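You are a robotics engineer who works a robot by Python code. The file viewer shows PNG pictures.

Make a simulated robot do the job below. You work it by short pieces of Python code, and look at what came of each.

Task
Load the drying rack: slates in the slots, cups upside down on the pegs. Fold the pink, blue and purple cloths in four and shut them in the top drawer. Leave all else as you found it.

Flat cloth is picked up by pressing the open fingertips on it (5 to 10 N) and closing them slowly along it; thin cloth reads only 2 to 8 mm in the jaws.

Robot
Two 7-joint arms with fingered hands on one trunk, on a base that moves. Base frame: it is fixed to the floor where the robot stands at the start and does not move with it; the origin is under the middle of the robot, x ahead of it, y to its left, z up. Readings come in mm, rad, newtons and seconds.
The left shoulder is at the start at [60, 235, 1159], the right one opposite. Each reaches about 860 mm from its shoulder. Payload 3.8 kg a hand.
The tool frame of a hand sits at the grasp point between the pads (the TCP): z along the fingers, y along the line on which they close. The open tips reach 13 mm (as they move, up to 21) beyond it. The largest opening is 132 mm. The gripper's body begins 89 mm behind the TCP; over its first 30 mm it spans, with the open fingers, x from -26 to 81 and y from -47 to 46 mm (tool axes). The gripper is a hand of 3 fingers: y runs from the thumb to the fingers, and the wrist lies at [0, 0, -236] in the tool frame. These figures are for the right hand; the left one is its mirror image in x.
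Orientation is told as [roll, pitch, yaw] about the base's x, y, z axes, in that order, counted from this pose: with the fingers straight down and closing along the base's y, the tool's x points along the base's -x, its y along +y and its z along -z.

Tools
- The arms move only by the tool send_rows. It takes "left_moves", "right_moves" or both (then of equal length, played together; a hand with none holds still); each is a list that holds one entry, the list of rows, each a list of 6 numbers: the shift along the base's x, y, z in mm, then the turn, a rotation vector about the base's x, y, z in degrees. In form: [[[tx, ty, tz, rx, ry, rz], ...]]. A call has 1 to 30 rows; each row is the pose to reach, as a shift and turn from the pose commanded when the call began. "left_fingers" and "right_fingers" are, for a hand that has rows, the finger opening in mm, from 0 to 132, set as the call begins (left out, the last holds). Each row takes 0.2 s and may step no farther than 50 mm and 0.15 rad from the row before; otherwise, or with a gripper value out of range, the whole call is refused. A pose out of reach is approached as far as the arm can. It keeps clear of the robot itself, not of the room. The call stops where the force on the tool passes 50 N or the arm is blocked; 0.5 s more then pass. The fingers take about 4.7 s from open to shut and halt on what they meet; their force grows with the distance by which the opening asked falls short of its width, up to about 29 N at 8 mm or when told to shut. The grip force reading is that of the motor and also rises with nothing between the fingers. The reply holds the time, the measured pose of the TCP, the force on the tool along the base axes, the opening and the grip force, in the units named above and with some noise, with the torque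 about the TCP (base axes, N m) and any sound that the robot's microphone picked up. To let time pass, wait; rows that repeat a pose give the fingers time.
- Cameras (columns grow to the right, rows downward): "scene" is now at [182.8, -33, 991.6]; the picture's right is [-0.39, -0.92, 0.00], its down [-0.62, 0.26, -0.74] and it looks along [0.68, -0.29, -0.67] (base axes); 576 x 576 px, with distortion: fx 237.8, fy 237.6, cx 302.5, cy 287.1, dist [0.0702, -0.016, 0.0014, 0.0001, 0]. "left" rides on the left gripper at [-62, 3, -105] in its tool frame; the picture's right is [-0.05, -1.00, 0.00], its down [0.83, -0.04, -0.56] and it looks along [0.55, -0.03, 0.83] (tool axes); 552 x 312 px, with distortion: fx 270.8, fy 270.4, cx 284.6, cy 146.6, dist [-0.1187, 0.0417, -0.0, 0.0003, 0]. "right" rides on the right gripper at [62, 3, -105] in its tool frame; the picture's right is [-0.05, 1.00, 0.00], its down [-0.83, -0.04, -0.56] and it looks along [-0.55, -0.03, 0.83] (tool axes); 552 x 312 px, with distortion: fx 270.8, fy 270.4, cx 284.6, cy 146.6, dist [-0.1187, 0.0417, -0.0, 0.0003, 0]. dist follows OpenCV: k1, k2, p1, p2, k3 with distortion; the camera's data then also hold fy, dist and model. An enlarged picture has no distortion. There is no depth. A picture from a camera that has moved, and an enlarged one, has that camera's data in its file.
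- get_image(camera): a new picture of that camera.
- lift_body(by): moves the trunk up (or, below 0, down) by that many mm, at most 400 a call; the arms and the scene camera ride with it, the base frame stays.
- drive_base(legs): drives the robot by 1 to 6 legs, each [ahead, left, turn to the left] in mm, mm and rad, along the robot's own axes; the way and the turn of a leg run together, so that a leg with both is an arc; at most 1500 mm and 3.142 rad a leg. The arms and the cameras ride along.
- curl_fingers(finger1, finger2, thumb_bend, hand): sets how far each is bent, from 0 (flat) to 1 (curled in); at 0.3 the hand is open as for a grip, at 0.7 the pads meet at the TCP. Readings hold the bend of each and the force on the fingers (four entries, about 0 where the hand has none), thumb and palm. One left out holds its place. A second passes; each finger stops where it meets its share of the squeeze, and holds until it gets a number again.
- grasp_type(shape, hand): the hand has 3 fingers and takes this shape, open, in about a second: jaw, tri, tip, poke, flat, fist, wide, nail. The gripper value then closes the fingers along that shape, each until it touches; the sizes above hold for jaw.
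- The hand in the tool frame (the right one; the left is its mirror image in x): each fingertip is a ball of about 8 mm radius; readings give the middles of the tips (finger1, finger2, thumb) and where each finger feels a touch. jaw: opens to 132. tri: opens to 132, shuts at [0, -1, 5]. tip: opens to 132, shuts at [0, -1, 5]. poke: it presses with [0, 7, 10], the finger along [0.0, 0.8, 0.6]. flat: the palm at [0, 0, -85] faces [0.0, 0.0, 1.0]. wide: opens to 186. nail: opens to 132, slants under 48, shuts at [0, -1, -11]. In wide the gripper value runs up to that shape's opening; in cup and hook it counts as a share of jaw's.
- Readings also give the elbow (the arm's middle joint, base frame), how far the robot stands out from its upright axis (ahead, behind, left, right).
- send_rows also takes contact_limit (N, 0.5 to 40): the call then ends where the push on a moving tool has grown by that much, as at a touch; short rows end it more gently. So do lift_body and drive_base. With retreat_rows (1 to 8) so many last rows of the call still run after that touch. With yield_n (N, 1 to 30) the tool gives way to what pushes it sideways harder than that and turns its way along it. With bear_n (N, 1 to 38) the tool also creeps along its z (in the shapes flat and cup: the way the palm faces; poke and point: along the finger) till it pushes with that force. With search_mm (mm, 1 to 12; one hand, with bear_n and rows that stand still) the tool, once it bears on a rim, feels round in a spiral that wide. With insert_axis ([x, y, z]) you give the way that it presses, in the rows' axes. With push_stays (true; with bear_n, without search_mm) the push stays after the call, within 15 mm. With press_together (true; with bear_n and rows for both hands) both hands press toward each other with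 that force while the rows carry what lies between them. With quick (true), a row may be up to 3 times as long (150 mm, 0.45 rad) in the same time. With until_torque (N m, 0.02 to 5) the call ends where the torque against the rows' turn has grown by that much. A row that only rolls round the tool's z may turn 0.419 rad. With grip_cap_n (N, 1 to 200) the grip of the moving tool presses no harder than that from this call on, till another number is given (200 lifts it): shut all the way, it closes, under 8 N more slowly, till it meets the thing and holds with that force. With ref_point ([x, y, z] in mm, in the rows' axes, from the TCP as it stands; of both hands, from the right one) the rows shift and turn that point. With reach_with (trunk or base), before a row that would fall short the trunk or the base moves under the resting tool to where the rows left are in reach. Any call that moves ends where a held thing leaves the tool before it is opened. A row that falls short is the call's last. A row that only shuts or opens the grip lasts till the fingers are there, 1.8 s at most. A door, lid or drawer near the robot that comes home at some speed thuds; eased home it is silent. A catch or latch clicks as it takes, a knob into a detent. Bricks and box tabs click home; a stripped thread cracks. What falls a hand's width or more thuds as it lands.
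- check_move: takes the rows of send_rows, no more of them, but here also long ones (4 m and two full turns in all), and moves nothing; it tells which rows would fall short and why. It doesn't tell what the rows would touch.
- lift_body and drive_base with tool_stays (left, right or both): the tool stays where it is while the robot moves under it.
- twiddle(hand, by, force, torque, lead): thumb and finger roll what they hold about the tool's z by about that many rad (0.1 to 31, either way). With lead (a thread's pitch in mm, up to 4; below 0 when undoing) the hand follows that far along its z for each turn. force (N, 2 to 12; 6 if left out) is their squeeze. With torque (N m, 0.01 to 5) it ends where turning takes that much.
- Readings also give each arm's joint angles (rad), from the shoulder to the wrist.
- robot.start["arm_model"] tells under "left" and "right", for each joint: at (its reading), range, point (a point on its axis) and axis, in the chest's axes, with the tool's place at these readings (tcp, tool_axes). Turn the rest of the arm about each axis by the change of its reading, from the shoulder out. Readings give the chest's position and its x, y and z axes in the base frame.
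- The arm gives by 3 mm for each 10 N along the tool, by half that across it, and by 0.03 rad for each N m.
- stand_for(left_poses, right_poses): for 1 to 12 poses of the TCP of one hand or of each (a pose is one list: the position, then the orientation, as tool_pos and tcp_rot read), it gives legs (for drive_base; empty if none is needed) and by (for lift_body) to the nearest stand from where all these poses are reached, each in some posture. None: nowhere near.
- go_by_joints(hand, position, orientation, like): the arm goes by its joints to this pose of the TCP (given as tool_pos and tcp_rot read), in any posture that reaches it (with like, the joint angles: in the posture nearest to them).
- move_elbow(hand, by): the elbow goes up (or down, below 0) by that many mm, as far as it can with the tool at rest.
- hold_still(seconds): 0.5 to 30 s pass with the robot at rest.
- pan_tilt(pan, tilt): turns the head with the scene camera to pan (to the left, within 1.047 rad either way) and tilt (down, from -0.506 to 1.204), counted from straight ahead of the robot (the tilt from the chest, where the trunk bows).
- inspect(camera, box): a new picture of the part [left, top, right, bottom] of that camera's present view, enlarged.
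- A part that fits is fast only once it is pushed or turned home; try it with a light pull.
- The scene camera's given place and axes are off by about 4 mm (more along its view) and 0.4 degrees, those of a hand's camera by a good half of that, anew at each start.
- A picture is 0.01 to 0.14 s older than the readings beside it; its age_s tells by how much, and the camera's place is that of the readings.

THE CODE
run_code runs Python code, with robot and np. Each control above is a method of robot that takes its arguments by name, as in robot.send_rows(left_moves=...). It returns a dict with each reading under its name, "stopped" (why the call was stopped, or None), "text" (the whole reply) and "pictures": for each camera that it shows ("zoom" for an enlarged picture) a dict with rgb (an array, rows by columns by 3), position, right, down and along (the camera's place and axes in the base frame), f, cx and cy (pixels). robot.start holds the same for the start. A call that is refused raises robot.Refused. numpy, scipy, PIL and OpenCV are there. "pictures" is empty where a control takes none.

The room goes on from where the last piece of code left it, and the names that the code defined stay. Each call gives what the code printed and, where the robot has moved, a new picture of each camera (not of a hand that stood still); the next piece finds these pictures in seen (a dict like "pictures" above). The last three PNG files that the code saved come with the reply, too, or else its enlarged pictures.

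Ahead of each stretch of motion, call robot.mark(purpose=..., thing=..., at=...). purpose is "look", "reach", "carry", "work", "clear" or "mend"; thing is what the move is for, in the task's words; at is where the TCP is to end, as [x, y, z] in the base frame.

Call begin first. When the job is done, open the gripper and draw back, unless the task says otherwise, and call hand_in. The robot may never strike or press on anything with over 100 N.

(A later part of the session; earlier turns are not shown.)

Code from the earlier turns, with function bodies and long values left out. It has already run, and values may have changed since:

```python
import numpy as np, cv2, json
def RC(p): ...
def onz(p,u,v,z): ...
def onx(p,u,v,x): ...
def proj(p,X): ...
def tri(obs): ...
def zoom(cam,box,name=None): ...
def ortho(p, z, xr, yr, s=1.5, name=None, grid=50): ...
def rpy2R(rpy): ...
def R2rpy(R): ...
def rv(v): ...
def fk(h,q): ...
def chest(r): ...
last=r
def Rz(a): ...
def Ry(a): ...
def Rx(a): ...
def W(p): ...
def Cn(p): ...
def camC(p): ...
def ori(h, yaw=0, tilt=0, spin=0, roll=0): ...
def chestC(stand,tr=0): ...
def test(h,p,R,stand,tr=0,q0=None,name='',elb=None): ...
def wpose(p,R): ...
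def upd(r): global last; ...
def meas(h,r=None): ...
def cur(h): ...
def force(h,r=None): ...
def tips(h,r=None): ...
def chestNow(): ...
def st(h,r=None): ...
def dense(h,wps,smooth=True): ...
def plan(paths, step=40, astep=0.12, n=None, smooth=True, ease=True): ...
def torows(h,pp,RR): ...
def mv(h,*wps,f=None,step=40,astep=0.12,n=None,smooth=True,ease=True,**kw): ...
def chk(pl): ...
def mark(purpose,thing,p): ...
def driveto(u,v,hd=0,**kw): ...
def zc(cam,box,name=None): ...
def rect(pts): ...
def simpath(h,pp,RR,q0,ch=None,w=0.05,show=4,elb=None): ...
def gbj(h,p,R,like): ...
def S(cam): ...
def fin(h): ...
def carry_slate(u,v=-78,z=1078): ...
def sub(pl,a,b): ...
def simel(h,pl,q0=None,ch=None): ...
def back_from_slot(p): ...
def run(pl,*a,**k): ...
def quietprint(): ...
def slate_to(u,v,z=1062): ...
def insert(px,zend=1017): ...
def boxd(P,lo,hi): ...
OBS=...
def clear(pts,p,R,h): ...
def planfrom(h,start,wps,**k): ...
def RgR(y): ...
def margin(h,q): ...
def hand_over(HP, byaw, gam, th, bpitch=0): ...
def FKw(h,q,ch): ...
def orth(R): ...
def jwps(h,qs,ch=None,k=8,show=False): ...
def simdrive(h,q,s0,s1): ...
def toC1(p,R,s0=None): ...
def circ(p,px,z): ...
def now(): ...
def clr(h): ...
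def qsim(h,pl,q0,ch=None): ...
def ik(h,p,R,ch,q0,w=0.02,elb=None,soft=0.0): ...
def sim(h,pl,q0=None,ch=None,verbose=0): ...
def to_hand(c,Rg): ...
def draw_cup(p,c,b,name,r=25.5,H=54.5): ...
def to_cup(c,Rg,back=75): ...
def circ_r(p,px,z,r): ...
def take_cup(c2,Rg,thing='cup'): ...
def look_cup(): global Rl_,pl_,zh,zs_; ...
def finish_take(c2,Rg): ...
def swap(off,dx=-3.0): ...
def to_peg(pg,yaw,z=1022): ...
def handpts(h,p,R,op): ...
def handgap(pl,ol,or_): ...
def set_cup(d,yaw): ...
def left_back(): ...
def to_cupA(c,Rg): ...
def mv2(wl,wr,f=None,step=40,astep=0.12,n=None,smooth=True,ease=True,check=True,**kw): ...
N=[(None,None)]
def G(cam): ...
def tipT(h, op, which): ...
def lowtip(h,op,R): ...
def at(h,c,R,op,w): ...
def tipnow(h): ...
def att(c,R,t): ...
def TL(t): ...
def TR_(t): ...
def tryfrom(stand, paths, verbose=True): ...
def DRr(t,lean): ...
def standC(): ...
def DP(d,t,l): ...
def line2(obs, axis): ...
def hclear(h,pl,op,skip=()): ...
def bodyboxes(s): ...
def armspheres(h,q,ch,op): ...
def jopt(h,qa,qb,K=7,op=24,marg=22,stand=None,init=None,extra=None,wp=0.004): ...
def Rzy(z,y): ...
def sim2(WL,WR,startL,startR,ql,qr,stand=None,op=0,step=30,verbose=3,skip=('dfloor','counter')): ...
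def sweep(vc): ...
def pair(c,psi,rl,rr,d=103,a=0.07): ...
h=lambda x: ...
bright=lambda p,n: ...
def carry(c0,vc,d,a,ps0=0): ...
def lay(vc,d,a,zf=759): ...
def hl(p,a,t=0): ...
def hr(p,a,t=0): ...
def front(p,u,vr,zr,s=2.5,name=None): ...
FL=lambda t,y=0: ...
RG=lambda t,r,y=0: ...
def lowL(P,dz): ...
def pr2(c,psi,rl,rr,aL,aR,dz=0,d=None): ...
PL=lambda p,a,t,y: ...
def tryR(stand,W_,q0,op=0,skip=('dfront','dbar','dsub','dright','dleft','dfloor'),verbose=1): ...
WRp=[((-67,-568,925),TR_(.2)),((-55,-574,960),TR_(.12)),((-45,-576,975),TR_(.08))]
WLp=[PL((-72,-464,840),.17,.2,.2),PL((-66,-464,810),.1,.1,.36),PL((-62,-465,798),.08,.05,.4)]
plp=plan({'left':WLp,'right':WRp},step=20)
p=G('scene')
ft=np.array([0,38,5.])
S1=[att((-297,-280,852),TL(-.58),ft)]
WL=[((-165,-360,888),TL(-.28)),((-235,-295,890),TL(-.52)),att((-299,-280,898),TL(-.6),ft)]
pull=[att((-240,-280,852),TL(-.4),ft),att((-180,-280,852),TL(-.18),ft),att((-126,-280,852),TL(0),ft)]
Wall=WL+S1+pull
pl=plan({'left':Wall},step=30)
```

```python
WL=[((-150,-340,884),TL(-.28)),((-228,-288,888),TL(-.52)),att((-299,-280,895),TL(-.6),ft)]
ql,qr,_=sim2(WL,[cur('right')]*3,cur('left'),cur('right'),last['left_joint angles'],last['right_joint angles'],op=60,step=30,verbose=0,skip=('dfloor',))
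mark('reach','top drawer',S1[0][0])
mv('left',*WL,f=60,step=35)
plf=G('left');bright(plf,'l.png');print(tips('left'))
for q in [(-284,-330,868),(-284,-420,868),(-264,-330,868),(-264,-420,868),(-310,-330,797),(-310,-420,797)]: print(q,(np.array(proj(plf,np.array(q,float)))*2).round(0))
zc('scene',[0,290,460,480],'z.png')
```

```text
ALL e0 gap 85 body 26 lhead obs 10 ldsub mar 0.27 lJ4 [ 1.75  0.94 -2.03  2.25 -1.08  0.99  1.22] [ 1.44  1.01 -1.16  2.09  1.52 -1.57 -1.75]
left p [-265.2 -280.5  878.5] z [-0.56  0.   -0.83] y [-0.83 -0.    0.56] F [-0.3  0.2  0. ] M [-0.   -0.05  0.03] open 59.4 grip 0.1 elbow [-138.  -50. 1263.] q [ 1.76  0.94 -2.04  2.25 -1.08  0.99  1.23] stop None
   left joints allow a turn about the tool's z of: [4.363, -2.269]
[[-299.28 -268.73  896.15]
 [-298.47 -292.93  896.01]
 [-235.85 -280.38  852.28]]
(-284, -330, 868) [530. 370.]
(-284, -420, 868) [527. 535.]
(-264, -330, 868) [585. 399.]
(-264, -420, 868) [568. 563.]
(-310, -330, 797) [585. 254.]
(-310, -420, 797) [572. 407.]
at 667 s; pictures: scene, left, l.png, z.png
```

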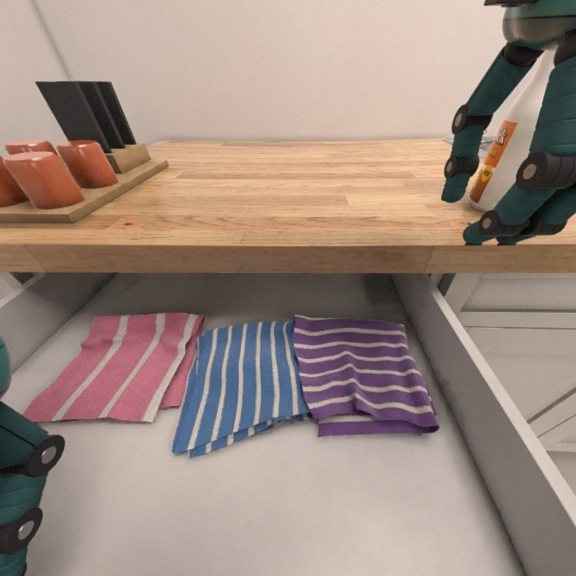

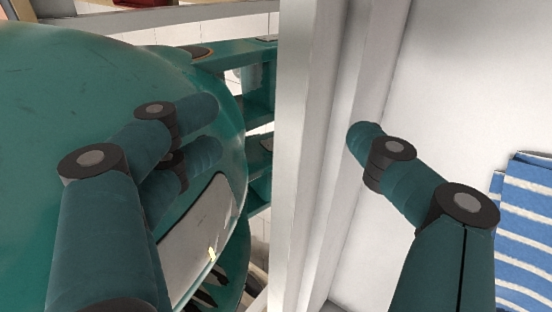

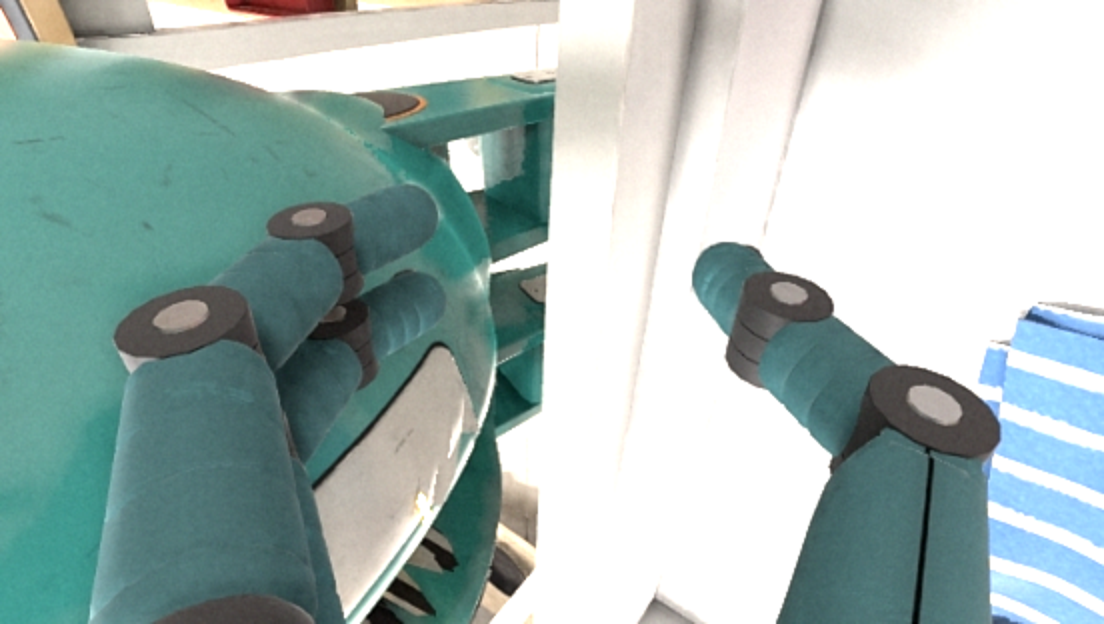

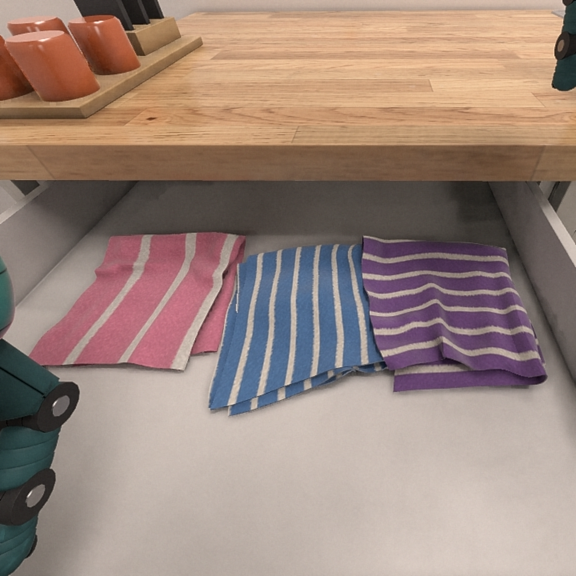

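```python
mv('left',att((-296,-280,853),TL(-.58),ft),step=22);print(tips('left'))
mark('work','top drawer',pull[-1][0])
pl=plan({'left':[att((-283,-280,853),TL(-.55),ft)]+pull},step=16)
run(sub(pl,0,4));print(tips('left'))
if np.linalg.norm(force('left'))<15 and not last['stopped']:
    run(sub(pl,4,99));print(tips('left'))
plf=G('left');bright(plf,'l.png');bright(G('right'),'r.png')
```

```text
left p [-261.9 -280.1  836.6] z [-0.55  0.   -0.84] y [-0.84 -0.    0.55] F [-0.5  0.1 -0.1] M [ 0.   -0.08  0.03] open 59.4 grip 0.0 elbow [-129.  -58. 1235.] q [ 1.69  0.88 -2.08  2.18 -1.17  0.93  1.24] stop None
   left joints allow a turn about the tool's z of: [4.363, -2.269]
[[-296.31 -268.34  853.63]
 [-295.5  -292.54  853.51]
 [-232.1  -280.    810.91]]
left p [-211.9 -280.2  842.4] z [-0.42 -0.   -0.91] y [-0.91  0.    0.42] F [-3.2  0.1  0.3] M [-0.02 -0.11  0.03] open 60.1 grip 0.0 elbow [-132.  -57. 1256.] q [ 1.75  0.91 -2.07  2.16 -1.25  0.92  1.26] stop None
   left joints allow a turn about the tool's z of: [4.363, -2.094]
[[-248.39 -268.32  854.1 ]
 [-248.62 -292.23  853.18]
 [-178.59 -280.21  821.38]]
left p [ -88.8 -280.8  859.2] z [-0.  0. -1.] y [-1.  0.  0.] F [-3.4  0.1 -0.6] M [-0.06 -0.06  0.02] open 59.1 grip 0.1 elbow [-139.  -64. 1295.] q [ 1.89  0.92 -2.1   2.12 -1.6   0.84  1.47] stop None
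   left joints allow a turn about the tool's z of: [4.363, -1.396]
[[-125.81 -268.42  853.87]
 [-125.58 -292.33  853.72]
 [ -49.84 -280.94  853.84]]
at 672 s; pictures: scene, left, l.png, r.png
```

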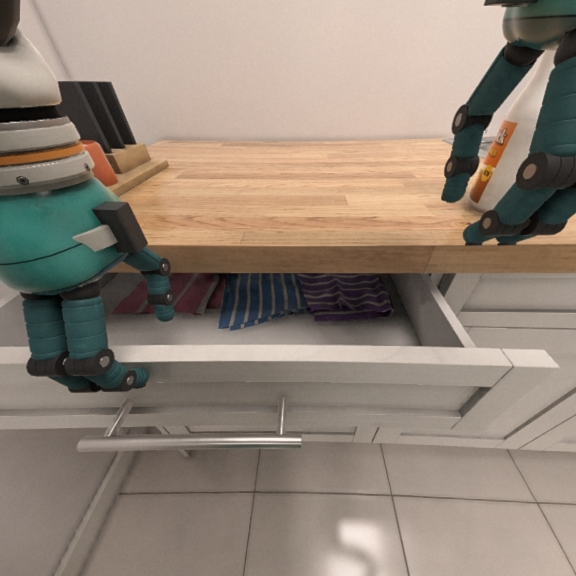

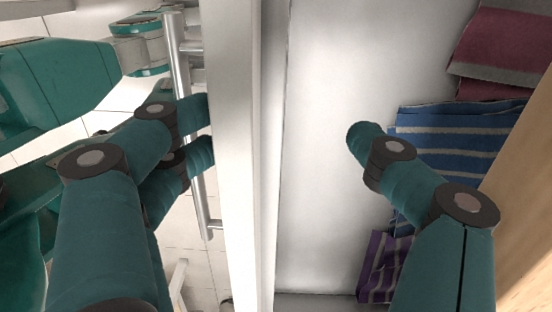

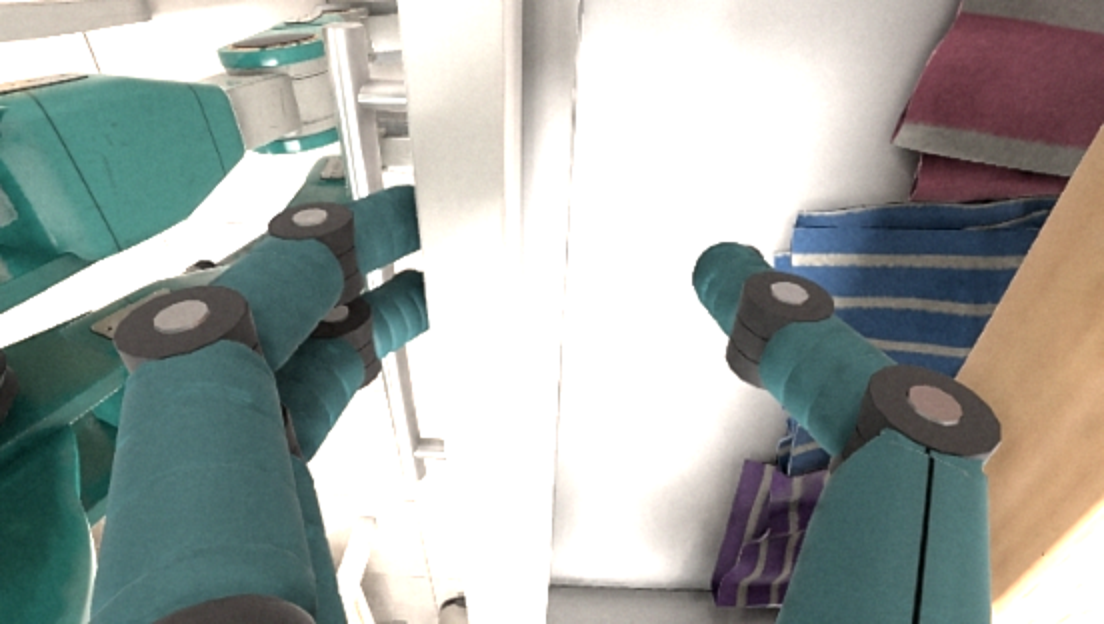

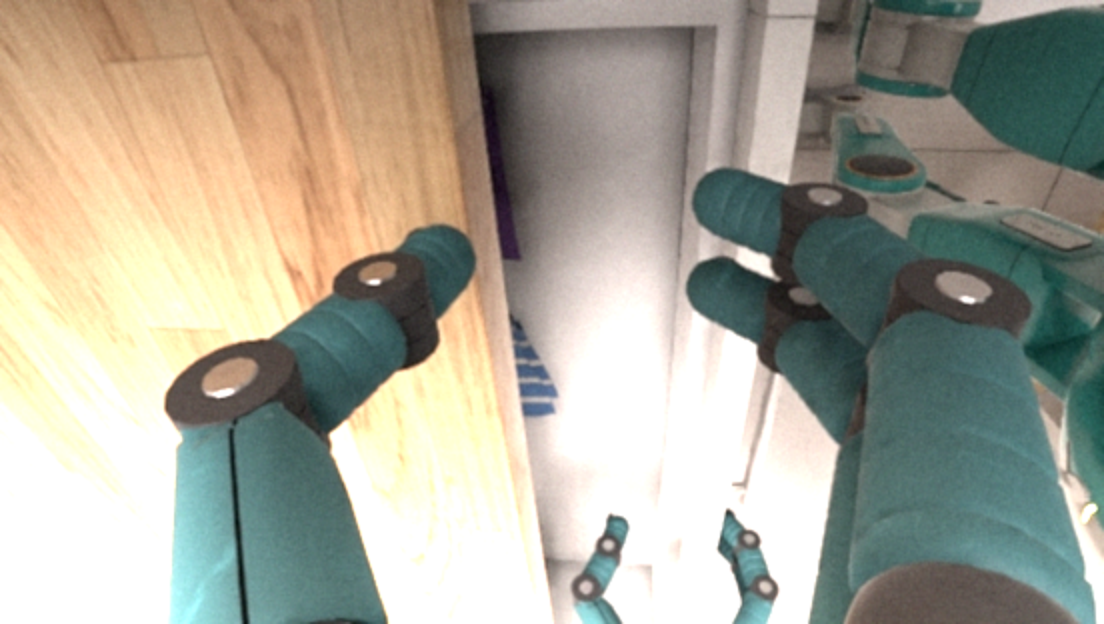

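```python
p=G('scene')
print(tri([(p,81,446),(plf,h(344),h(28))]),tri([(p,300,441),(plf,h(419),h(476))]))
print(line2([(p,150,444),(p,250,442),(plf,h(352),h(120)),(plf,h(403),h(400))],1))
```

```text
(array([-159.21, -238.91,  797.77]), [3.3, 3.3]) (array([-157.25, -436.44,  798.97]), [3.4, 3.4])
(array([-159.3,  791.9]), array([ 0.2, -0.2,  0.9, -0.9]))
at 672 s; pictures: none, as the robot has not moved
```

```python
th=np.array([0,-10.5,4.5])
OBS['dfront']=([-118,-642,735],[-97,-34,868]);OBS['dbar']=([-164,-438,789],[-152,-236,802]);OBS['dsub']=([-97,-618,750],[-86,-58,842])
for k in ('dright','dleft','dfloor'): OBS[k]=([-92]+list(OBS[k][0][1:]),OBS[k][1])
hop=[((-98,-281,888),TL(-.04)),((-135,-283,900),TL(-.12)),((-178,-285,880),TL(-.12)),((-191,-285,835),TL(-.03)),att((-180,-285,795),TL(0),th)]
push=[att((-130,-285,795),TL(.2),th),att((-75,-285,795),TL(.48),th),att((-42,-285,795),TL(.7),th)]
home=[att((-5,-285,795),TL(.85),th)]
ql,qr,plh=sim2(hop,[cur('right')]*5,cur('left'),cur('right'),last['left_joint angles'],last['right_joint angles'],op=10,step=20,verbose=1,skip=('dfloor',))
ql2,qr2,_=sim2(push+home,[cur('right')]*4,hop[-1],cur('right'),ql,qr,op=4,step=20,verbose=1,skip=('dfloor','dfront','dbar','dsub','dleft','dright'))
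t=chk(plan({'left':hop+push+home},step=30))
```

```text
0 [ -90. -281.  869.] e0 gap 201 body 102 lhead obs -10 ldfront mar 0.39 lJ4 el [-142.  -61. 1301.] [-147. -863. 1204.]
1 [ -96. -281.  886.] e0 gap 202 body 99 lhead obs 3 ldfront mar 0.37 lJ4 el [-148.  -57. 1311.] [-147. -863. 1204.]
2 [-109. -282.  894.] e0 gap 203 body 91 lhead obs 10 ldfront mar 0.34 lJ4 el [-152.  -54. 1315.] [-147. -863. 1204.]
3 [-128. -283.  900.] e0 gap 204 body 76 lhead obs 15 ldfront mar 0.30 lJ4 el [-154.  -52. 1318.] [-147. -863. 1204.]
4 [-147. -284.  898.] e0 gap 206 body 64 lhead obs 19 ldfront mar 0.25 lJ4 el [-154.  -52. 1319.] [-147. -863. 1204.]
5 [-165. -285.  890.] e0 gap 208 body 50 lhead obs 29 ldfront mar 0.19 lJ4 el [-152.  -55. 1316.] [-147. -863. 1204.]
6 [-178. -285.  880.] e0 gap 211 body 41 lhead obs 30 ldfront mar 0.16 lJ4 el [-147.  -58. 1310.] [-147. -863. 1204.]
7 [-185. -285.  865.] e0 gap 215 body 34 lhead obs 30 ldfront mar 0.13 lJ4 el [-141.  -62. 1298.] [-147. -863. 1204.]
8 [-190. -285.  845.] e0 gap 220 body 32 lhead obs 25 ldfront mar 0.11 lJ4 el [-134.  -66. 1280.] [-147. -863. 1204.]
9 [-191. -285.  827.] e0 gap 225 body 29 lhead obs 14 ldbar mar 0.12 lJ4 el [-128.  -69. 1262.] [-147. -863. 1204.]
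10 [-191. -285.  809.] e0 gap 228 body 28 lhead obs 4 ldbar mar 0.14 lJ4 el [-124.  -72. 1244.] [-147. -863. 1204.]
11 [-190. -285.  799.] e0 gap 230 body 27 lhead obs 3 ldbar mar 0.16 lJ4 el [-122.  -74. 1236.] [-147. -863. 1204.]
ALL e0 gap 201 body 27 lhead obs -10 ldfront mar 0.11 lJ4 [ 1.71  0.83 -2.15  2.36 -2.11  0.89  2.  ] [ 1.44  1.01 -1.16  2.09  1.52 -1.57 -1.75]
0 [-181. -285.  799.] e0 gap 230 body 27 lhead obs 55 rcounter mar 0.16 lJ4 el [-122.  -74. 1235.] [-147. -863. 1204.]
1 [-161. -285.  798.] e0 gap 230 body 28 lhead obs 55 rcounter mar 0.17 lJ4 el [-122.  -73. 1232.] [-147. -863. 1204.]
2 [-141. -285.  797.] e0 gap 231 body 28 lhead obs 55 rcounter mar 0.18 lJ4 el [-122.  -72. 1228.] [-147. -863. 1204.]
3 [-121. -285.  796.] e0 gap 233 body 27 lhead obs 55 rcounter mar 0.18 lJ4 el [-121.  -72. 1219.] [-147. -863. 1204.]
4 [-101. -285.  795.] e0 gap 237 body 26 lhead obs 55 rcounter mar 0.20 lJ4 el [-120.  -72. 1209.] [-147. -863. 1204.]
5 [ -82. -285.  794.] e0 gap 239 body 25 lhead obs 55 rcounter mar 0.17 lJ5 el [-120.  -73. 1196.] [-147. -863. 1204.]
6 [ -64. -285.  792.] e0 gap 243 body 24 lhead obs 54 lcounter mar 0.03 lJ5 el [-118.  -78. 1182.] [-147. -863. 1204.]
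7 [ -45. -285.  791.] e5 gap 233 body 19 lhead obs 42 lcounter mar 0.02 lJ3 el [ -95. -215. 1237.] [-147. -863. 1204.]
8 [ -26. -285.  790.] e8 gap 228 body 21 lhead obs 29 lcounter mar 0.02 lJ3 el [ -94. -222. 1227.] [-147. -863. 1204.]
9 [ -15. -285.  790.] e10 gap 225 body 23 lhead obs 22 lcounter mar 0.02 lJ3 el [ -94. -224. 1222.] [-147. -863. 1204.]
ALL e10 gap 225 body 19 lhead obs 22 lcounter mar 0.02 lJ3 [ 1.82  0.33 -2.55  2.13 -2.84  1.3   2.88] [ 1.44  1.01 -1.16  2.09  1.52 -1.57 -1.75]
left hand would fall short: row 15, 16 (row 15: joint 3, 5 at its end (1 is at the shoulder); short by 13.0 mm and 0.052 rad; another posture of the arm reaches the last pose; with reach_with the robot looks for a place from which the rows are in reach)
left fingertips at the last pose, as now bent (base frame): [[396.0, -120.0, 758.0], [393.0, -144.0, 757.0], [443.0, -140.0, 815.0]]
at 672 s; pictures: scene
```

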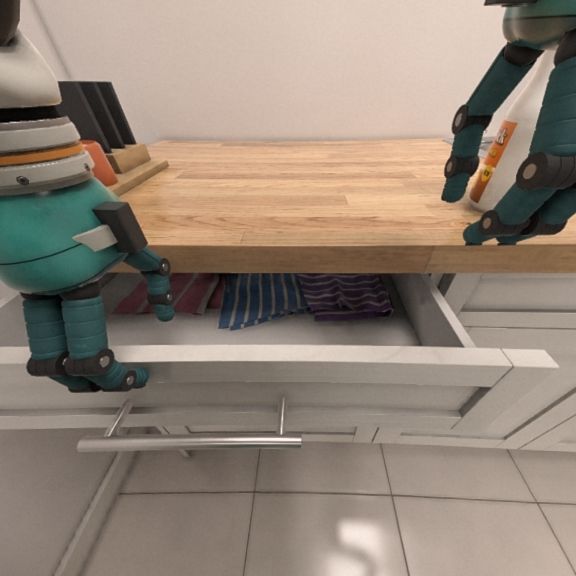

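```python
DLl=lambda t,l,y=0:Rz(y)@TL(t)@Ry(l)
print(DLl(0,.3)[:,2],DLl(0,-.3)[:,2])
for lean,te,yaw in ((0,.55,0),(-.25,.6,0),(.25,.6,0),(-.35,.7,0),(.35,.7,0)):
    push=[att((-130,-285,795),DLl(.18,lean*.4),th),att((-75,-285,795),DLl(te*.6,lean*.8),th),att((-42,-285,795),DLl(te*.9,lean),th)]
    home=[att((-5,-285,795),DLl(te,lean),th)]
    print(lean,te);sim2(push+home,[cur('right')]*4,hop[-1],cur('right'),ql,qr,op=4,step=20,verbose=0,skip=('dfloor','dfront','dbar','dsub','dleft','dright'))
```

```text
[-0.   -0.3  -0.96] [ 0.    0.3  -0.96]
0 0.55
ALL e0 gap 223 body 28 lhead obs 8 lcounter mar 0.16 lJ4 [ 1.61  0.8  -2.12  2.12 -2.65  1.06  2.17] [ 1.44  1.01 -1.16  2.09  1.52 -1.57 -1.75]
-0.25 0.6
ALL e0 gap 168 body 2 lhead obs 11 lcounter mar 0.17 lJ4 [ 1.7   0.55 -2.18  2.03 -2.42  1.28  2.29] [ 1.44  1.01 -1.16  2.09  1.52 -1.57 -1.75]
0.25 0.6
ALL e0 gap 234 body 32 lhead obs 11 lcounter mar 0.02 lJ5 [ 1.09  1.08 -1.6   2.16 -2.83  0.9   1.73] [ 1.44  1.01 -1.16  2.09  1.52 -1.57 -1.75]
-0.35 0.7
ALL e0 gap 156 body -12 lhead obs 15 lcounter mar 0.17 lJ4 [ 1.69  0.42 -2.21  1.98 -2.39  1.42  2.4 ] [ 1.44  1.01 -1.16  2.09  1.52 -1.57 -1.75]
0.35 0.7
ALL e0 gap 236 body 34 lhead obs 15 lcounter mar 0.02 lJ5 [ 0.5   1.   -0.96  2.14 -2.82  0.86  1.21] [ 1.44  1.01 -1.16  2.09  1.52 -1.57 -1.75]
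at 672 s; pictures: none, as the robot has not moved
```

```python
hop=[((-96,-281,872),TL(-.02)),((-104,-281,892),TL(-.06)),((-138,-283,901),TL(-.13)),((-180,-285,880),TL(-.14)),((-193,-285,838),TL(-.05)),att((-182,-285,795),TL(-.02),th)]
mark('reach','top drawer',hop[-1][0])
pl=plan({'left':hop},step=18)
run(sub(pl,0,len(pl['left'][0])-4),{'left':4})
print(last['left_opening'])
if last['left_opening']>14: mv('left',*N,n=1,hold=1,quiet=True)
run(sub(pl,len(pl['left'][0])-4,99));print(tips('left'))
push=[att((-130,-285,795),DLl(.17,-.04),th),att((-80,-285,795),DLl(.34,-.08),th),att((-48,-285,795),DLl(.47,-.1),th)]
home=[att((-2,-285,795),DLl(.57,-.1),th)]
t=chk(plan({'left':push+home},step=20))
zc('scene',[0,330,330,530],'z.png')
```

```text
left p [-188.8 -284.8  859.3] z [-0.09  0.   -1.  ] y [-1.    0.    0.09] F [-0.2  0.2  0.1] M [-0.02 -0.05  0.02] open 23.8 grip 0.0 elbow [-138.  -67. 1298.] q [ 1.9   0.91 -2.14  2.38 -1.73  0.83  1.75] stop None
   left joints allow a turn about the tool's z of: [4.887, -1.222]
23.8
   left joints allow a turn about the tool's z of: [4.887, -1.222]
left p [-191.7 -285.4  798.8] z [-0.02  0.   -1.  ] y [-1.    0.    0.02] F [-0.2  0.3  0.1] M [-0.03 -0.06  0.02] open 3.6 grip 0.1 elbow [-120.  -79. 1241.] q [ 1.73  0.81 -2.18  2.34 -2.08  0.85  1.99] stop None
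   left joints allow a turn about the tool's z of: [5.411, -1.222]
[[-202.16 -273.03  794.14]
 [-202.28 -297.33  794.2 ]
 [-180.18 -285.85  793.66]]
every row is in reach
left fingertips at the last pose, as now bent (base frame): [[411.0, -123.0, 784.0], [409.0, -147.0, 782.0], [427.0, -137.0, 795.0]]
at 677 s; pictures: scene, left, z.png
```

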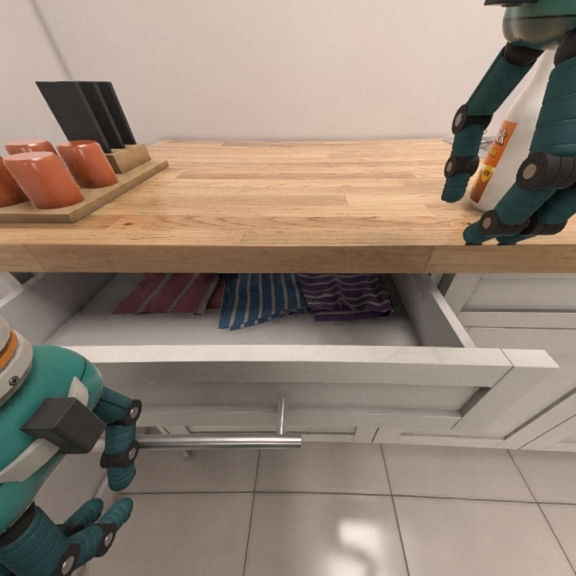

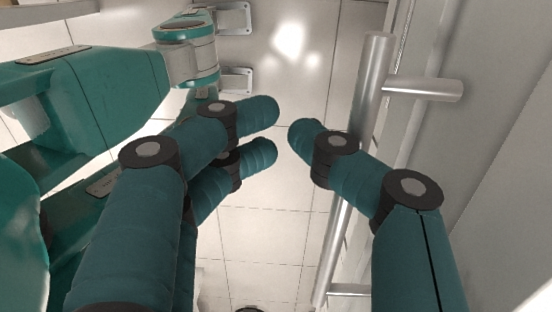

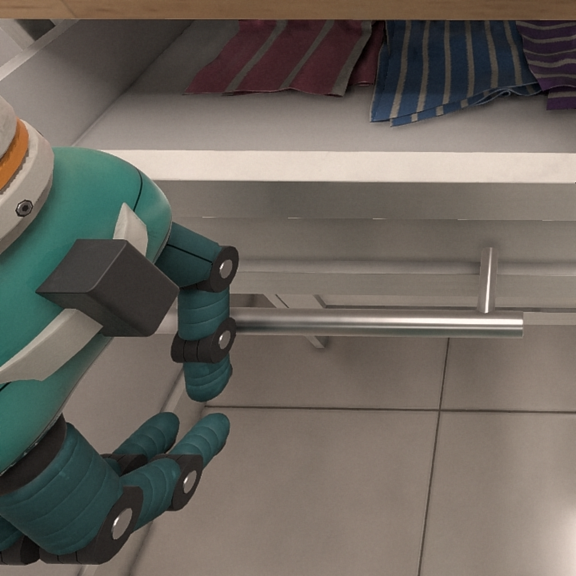

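```python
mark('work','top drawer',att((-20,-285,795),DLl(.55,-.1),th)[0])
push[-1]=att((-55,-285,795),DLl(.45,-.1),th)
mv('left',*push,step=14);print(tips('left'))
if np.linalg.norm(force('left'))<9 and not last['stopped']:
    mv('left',*home,step=5,contact_limit=8);print(tips('left'))
zc('scene',[0,230,576,420],'z.png');bright(G('left'),'l.png')
```

```text
left p [ -67.8 -285.   795.7] z [ 0.43  0.1  -0.9 ] y [-0.9  -0.   -0.43] F [-2.8 -0.  -0.5] M [-0.02 -0.01  0.  ] open 4.0 grip 0.1 elbow [-108. -104. 1217.] q [ 1.68  0.71 -2.15  2.21 -2.47  1.16  2.22] stop None
   left joints allow a turn about the tool's z of: [5.76, -1.745]
[[ -75.61 -272.28  787.93]
 [ -74.67 -296.46  785.77]
 [ -54.94 -283.64  796.87]]
left p [ -18.3 -285.4  794.3] z [ 0.53  0.1  -0.84] y [-0.84  0.   -0.54] F [-7.6  0.4 -0.1] M [-0.03  0.01  0.  ] open 4.3 grip 0.0 elbow [-106. -109. 1211.] q [ 1.67  0.69 -2.16  2.1  -2.56  1.15  2.23] stop stopped in row 13 (left hand): the force on the tool changed by as much as was asked; the commanded pose now lies on the row's line, as far along as the tool got
   left joints allow a turn about the tool's z of: [5.76, -1.745] | heard: click | stopped in row 13 (left hand): the force on the tool changed by as much as was asked; the commanded pose now lies on the row's line, as far along as the tool got
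[[ -25.14 -272.6   785.7 ]
 [ -23.97 -296.78  783.59]
 [  -9.11 -285.03  796.24]]
at 683 s; pictures: scene, left, z.png, l.png
```

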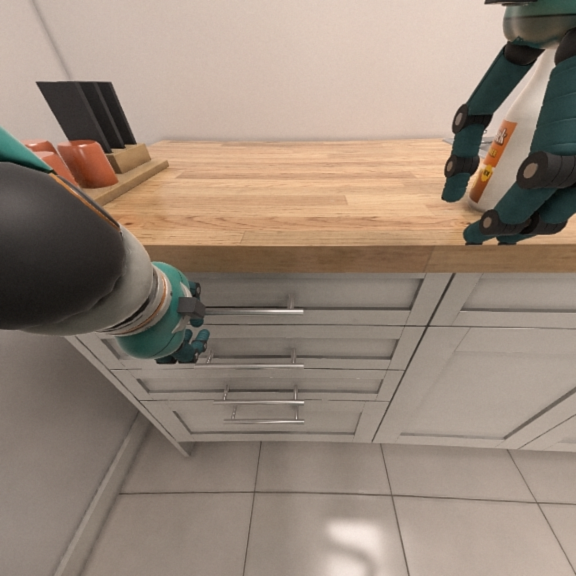

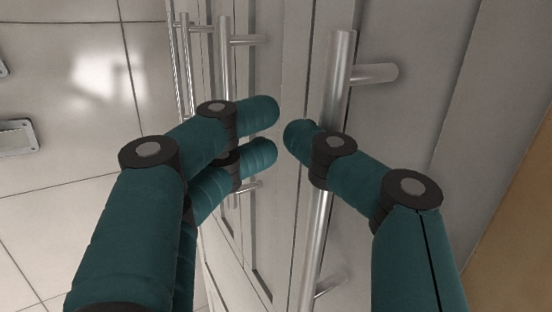

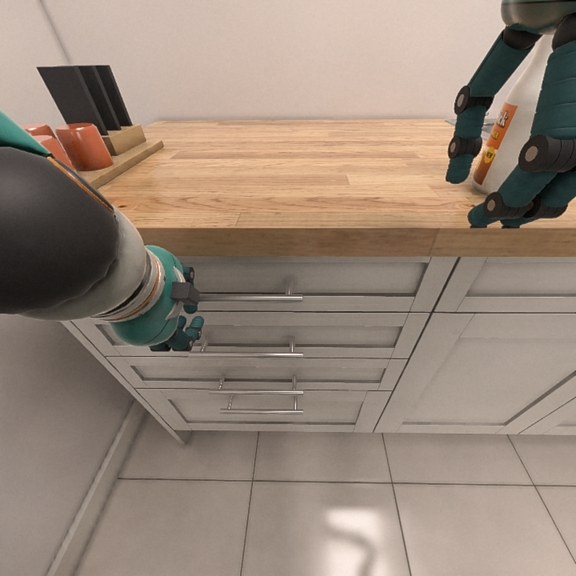

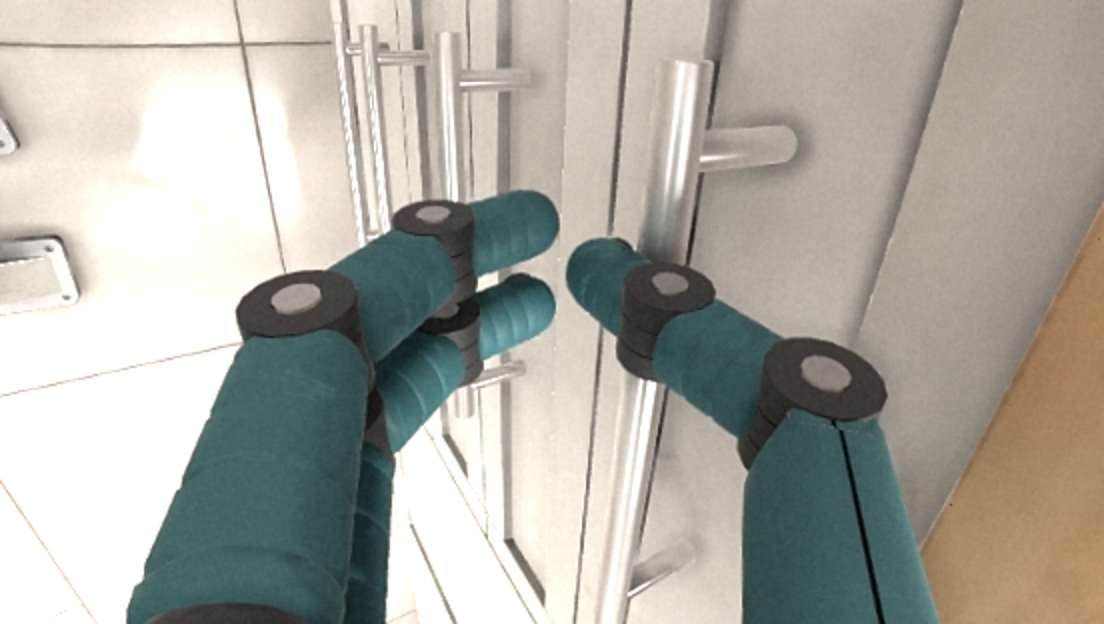

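```python
WL=[((-65,-283,803),DLl(.42,-.08)),((-100,-275,865),DLl(.2,-.03)),((-85,-255,965),TL(.05))]
ql,qr,pl=sim2(WL,[cur('right')]*3,cur('left'),cur('right'),last['left_joint angles'],last['right_joint angles'],op=20,step=35,verbose=0,skip=('dfloor','dfront','dbar','dsub','dleft','dright'))
pl={'left':pl['left']};t=chk(pl)
if 'every row is in reach' in t:
    mark('clear','top drawer',(-85,-255,965))
    run(pl,{'left':70});upd(robot.hold_still(seconds=1.2));st('left');st('right')
    zc('scene',[60,250,520,460],'z1.png');zc('scene',[0,60,200,240],'z2.png');zc('scene',[360,250,520,400],'z3.png')
```

```text
ALL e0 gap 202 body 30 lhead obs 13 lcounter mar 0.19 lJ4 [ 2.11  1.15 -2.05  2.23 -1.4   0.99  1.31] [ 1.44  1.01 -1.16  2.09  1.52 -1.57 -1.76]
every row is in reach
left fingertips at the last pose, as now bent (base frame): [[347.0, -83.0, 965.0], [343.0, -107.0, 965.0], [364.0, -98.0, 968.0]]
left p [ -79.  -254.6  970. ] z [ 0.07 -0.   -1.  ] y [-1.    0.   -0.07] F [0.1 0.5 0.4] M [-0.07 -0.    0.01] open 69.3 grip 0.0 elbow [-199.  -26. 1368.] q [ 2.18  1.14 -2.11  2.23 -1.39  0.95  1.3 ] stop None
   left joints allow a turn about the tool's z of: [4.189, -1.92]
left p [ -79.7 -254.7  970.6] z [ 0.07 -0.   -1.  ] y [-1.    0.   -0.07] F [-0.3  0.1  0.3] M [ 0.02 -0.06  0.02] open 69.3 grip 0.1 elbow [-200.  -26. 1368.] q [ 2.18  1.14 -2.11  2.23 -1.39  0.95  1.3 ] stop None
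right p [ -44.7 -576.   974.7] z [ 0.09  0.   -1.  ] y [-1.    0.   -0.09] F [ 0.1 -0.2 -0.4] M [0.02 0.03 0.01] open 49.5 grip 0.1 elbow [-147. -865. 1204.] q [ 1.44  1.02 -1.16  2.11  1.51 -1.57 -1.74] stop None
at 687 s; pictures: scene, left, z1.png, z2.png, z3.png
```

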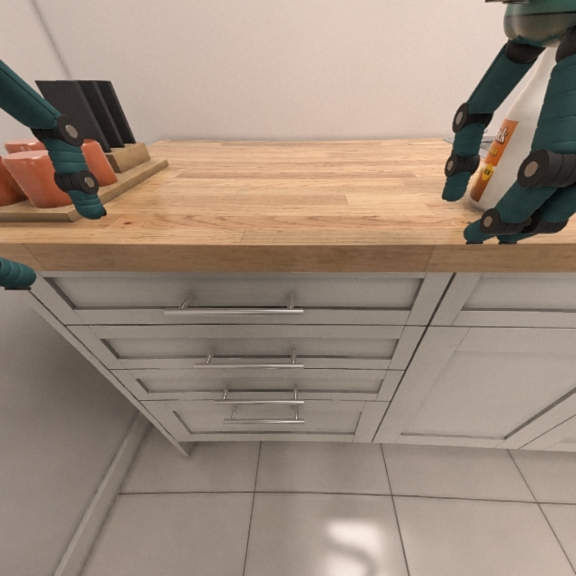

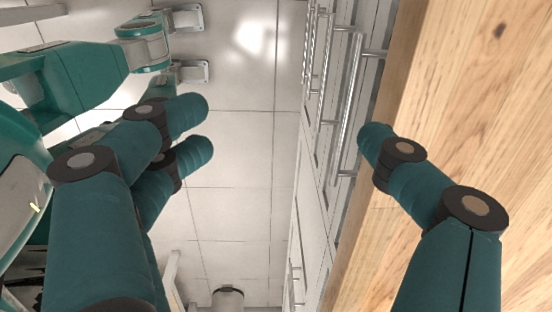

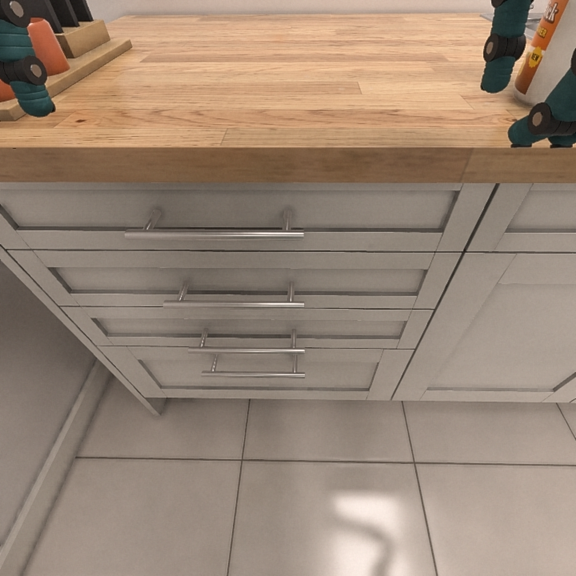

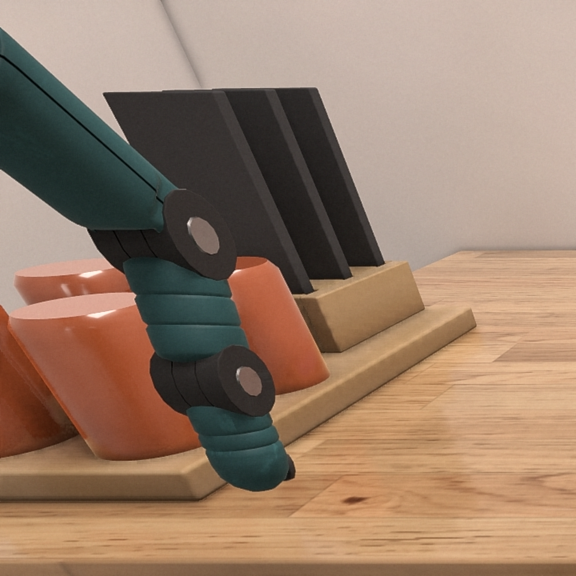

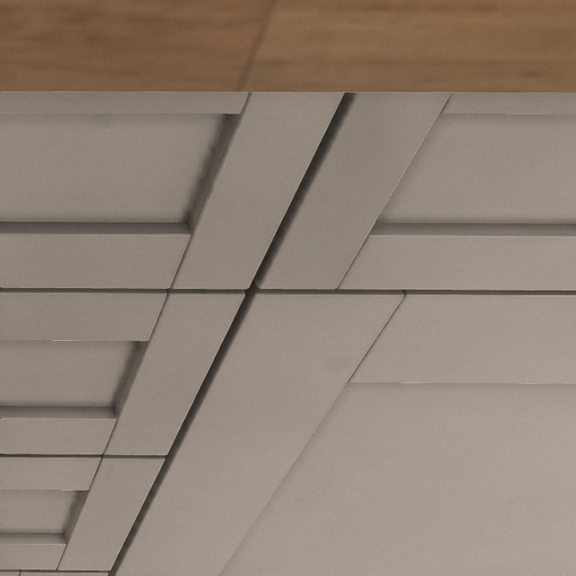

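Request:
hand_in()

```text
Handed in.
```

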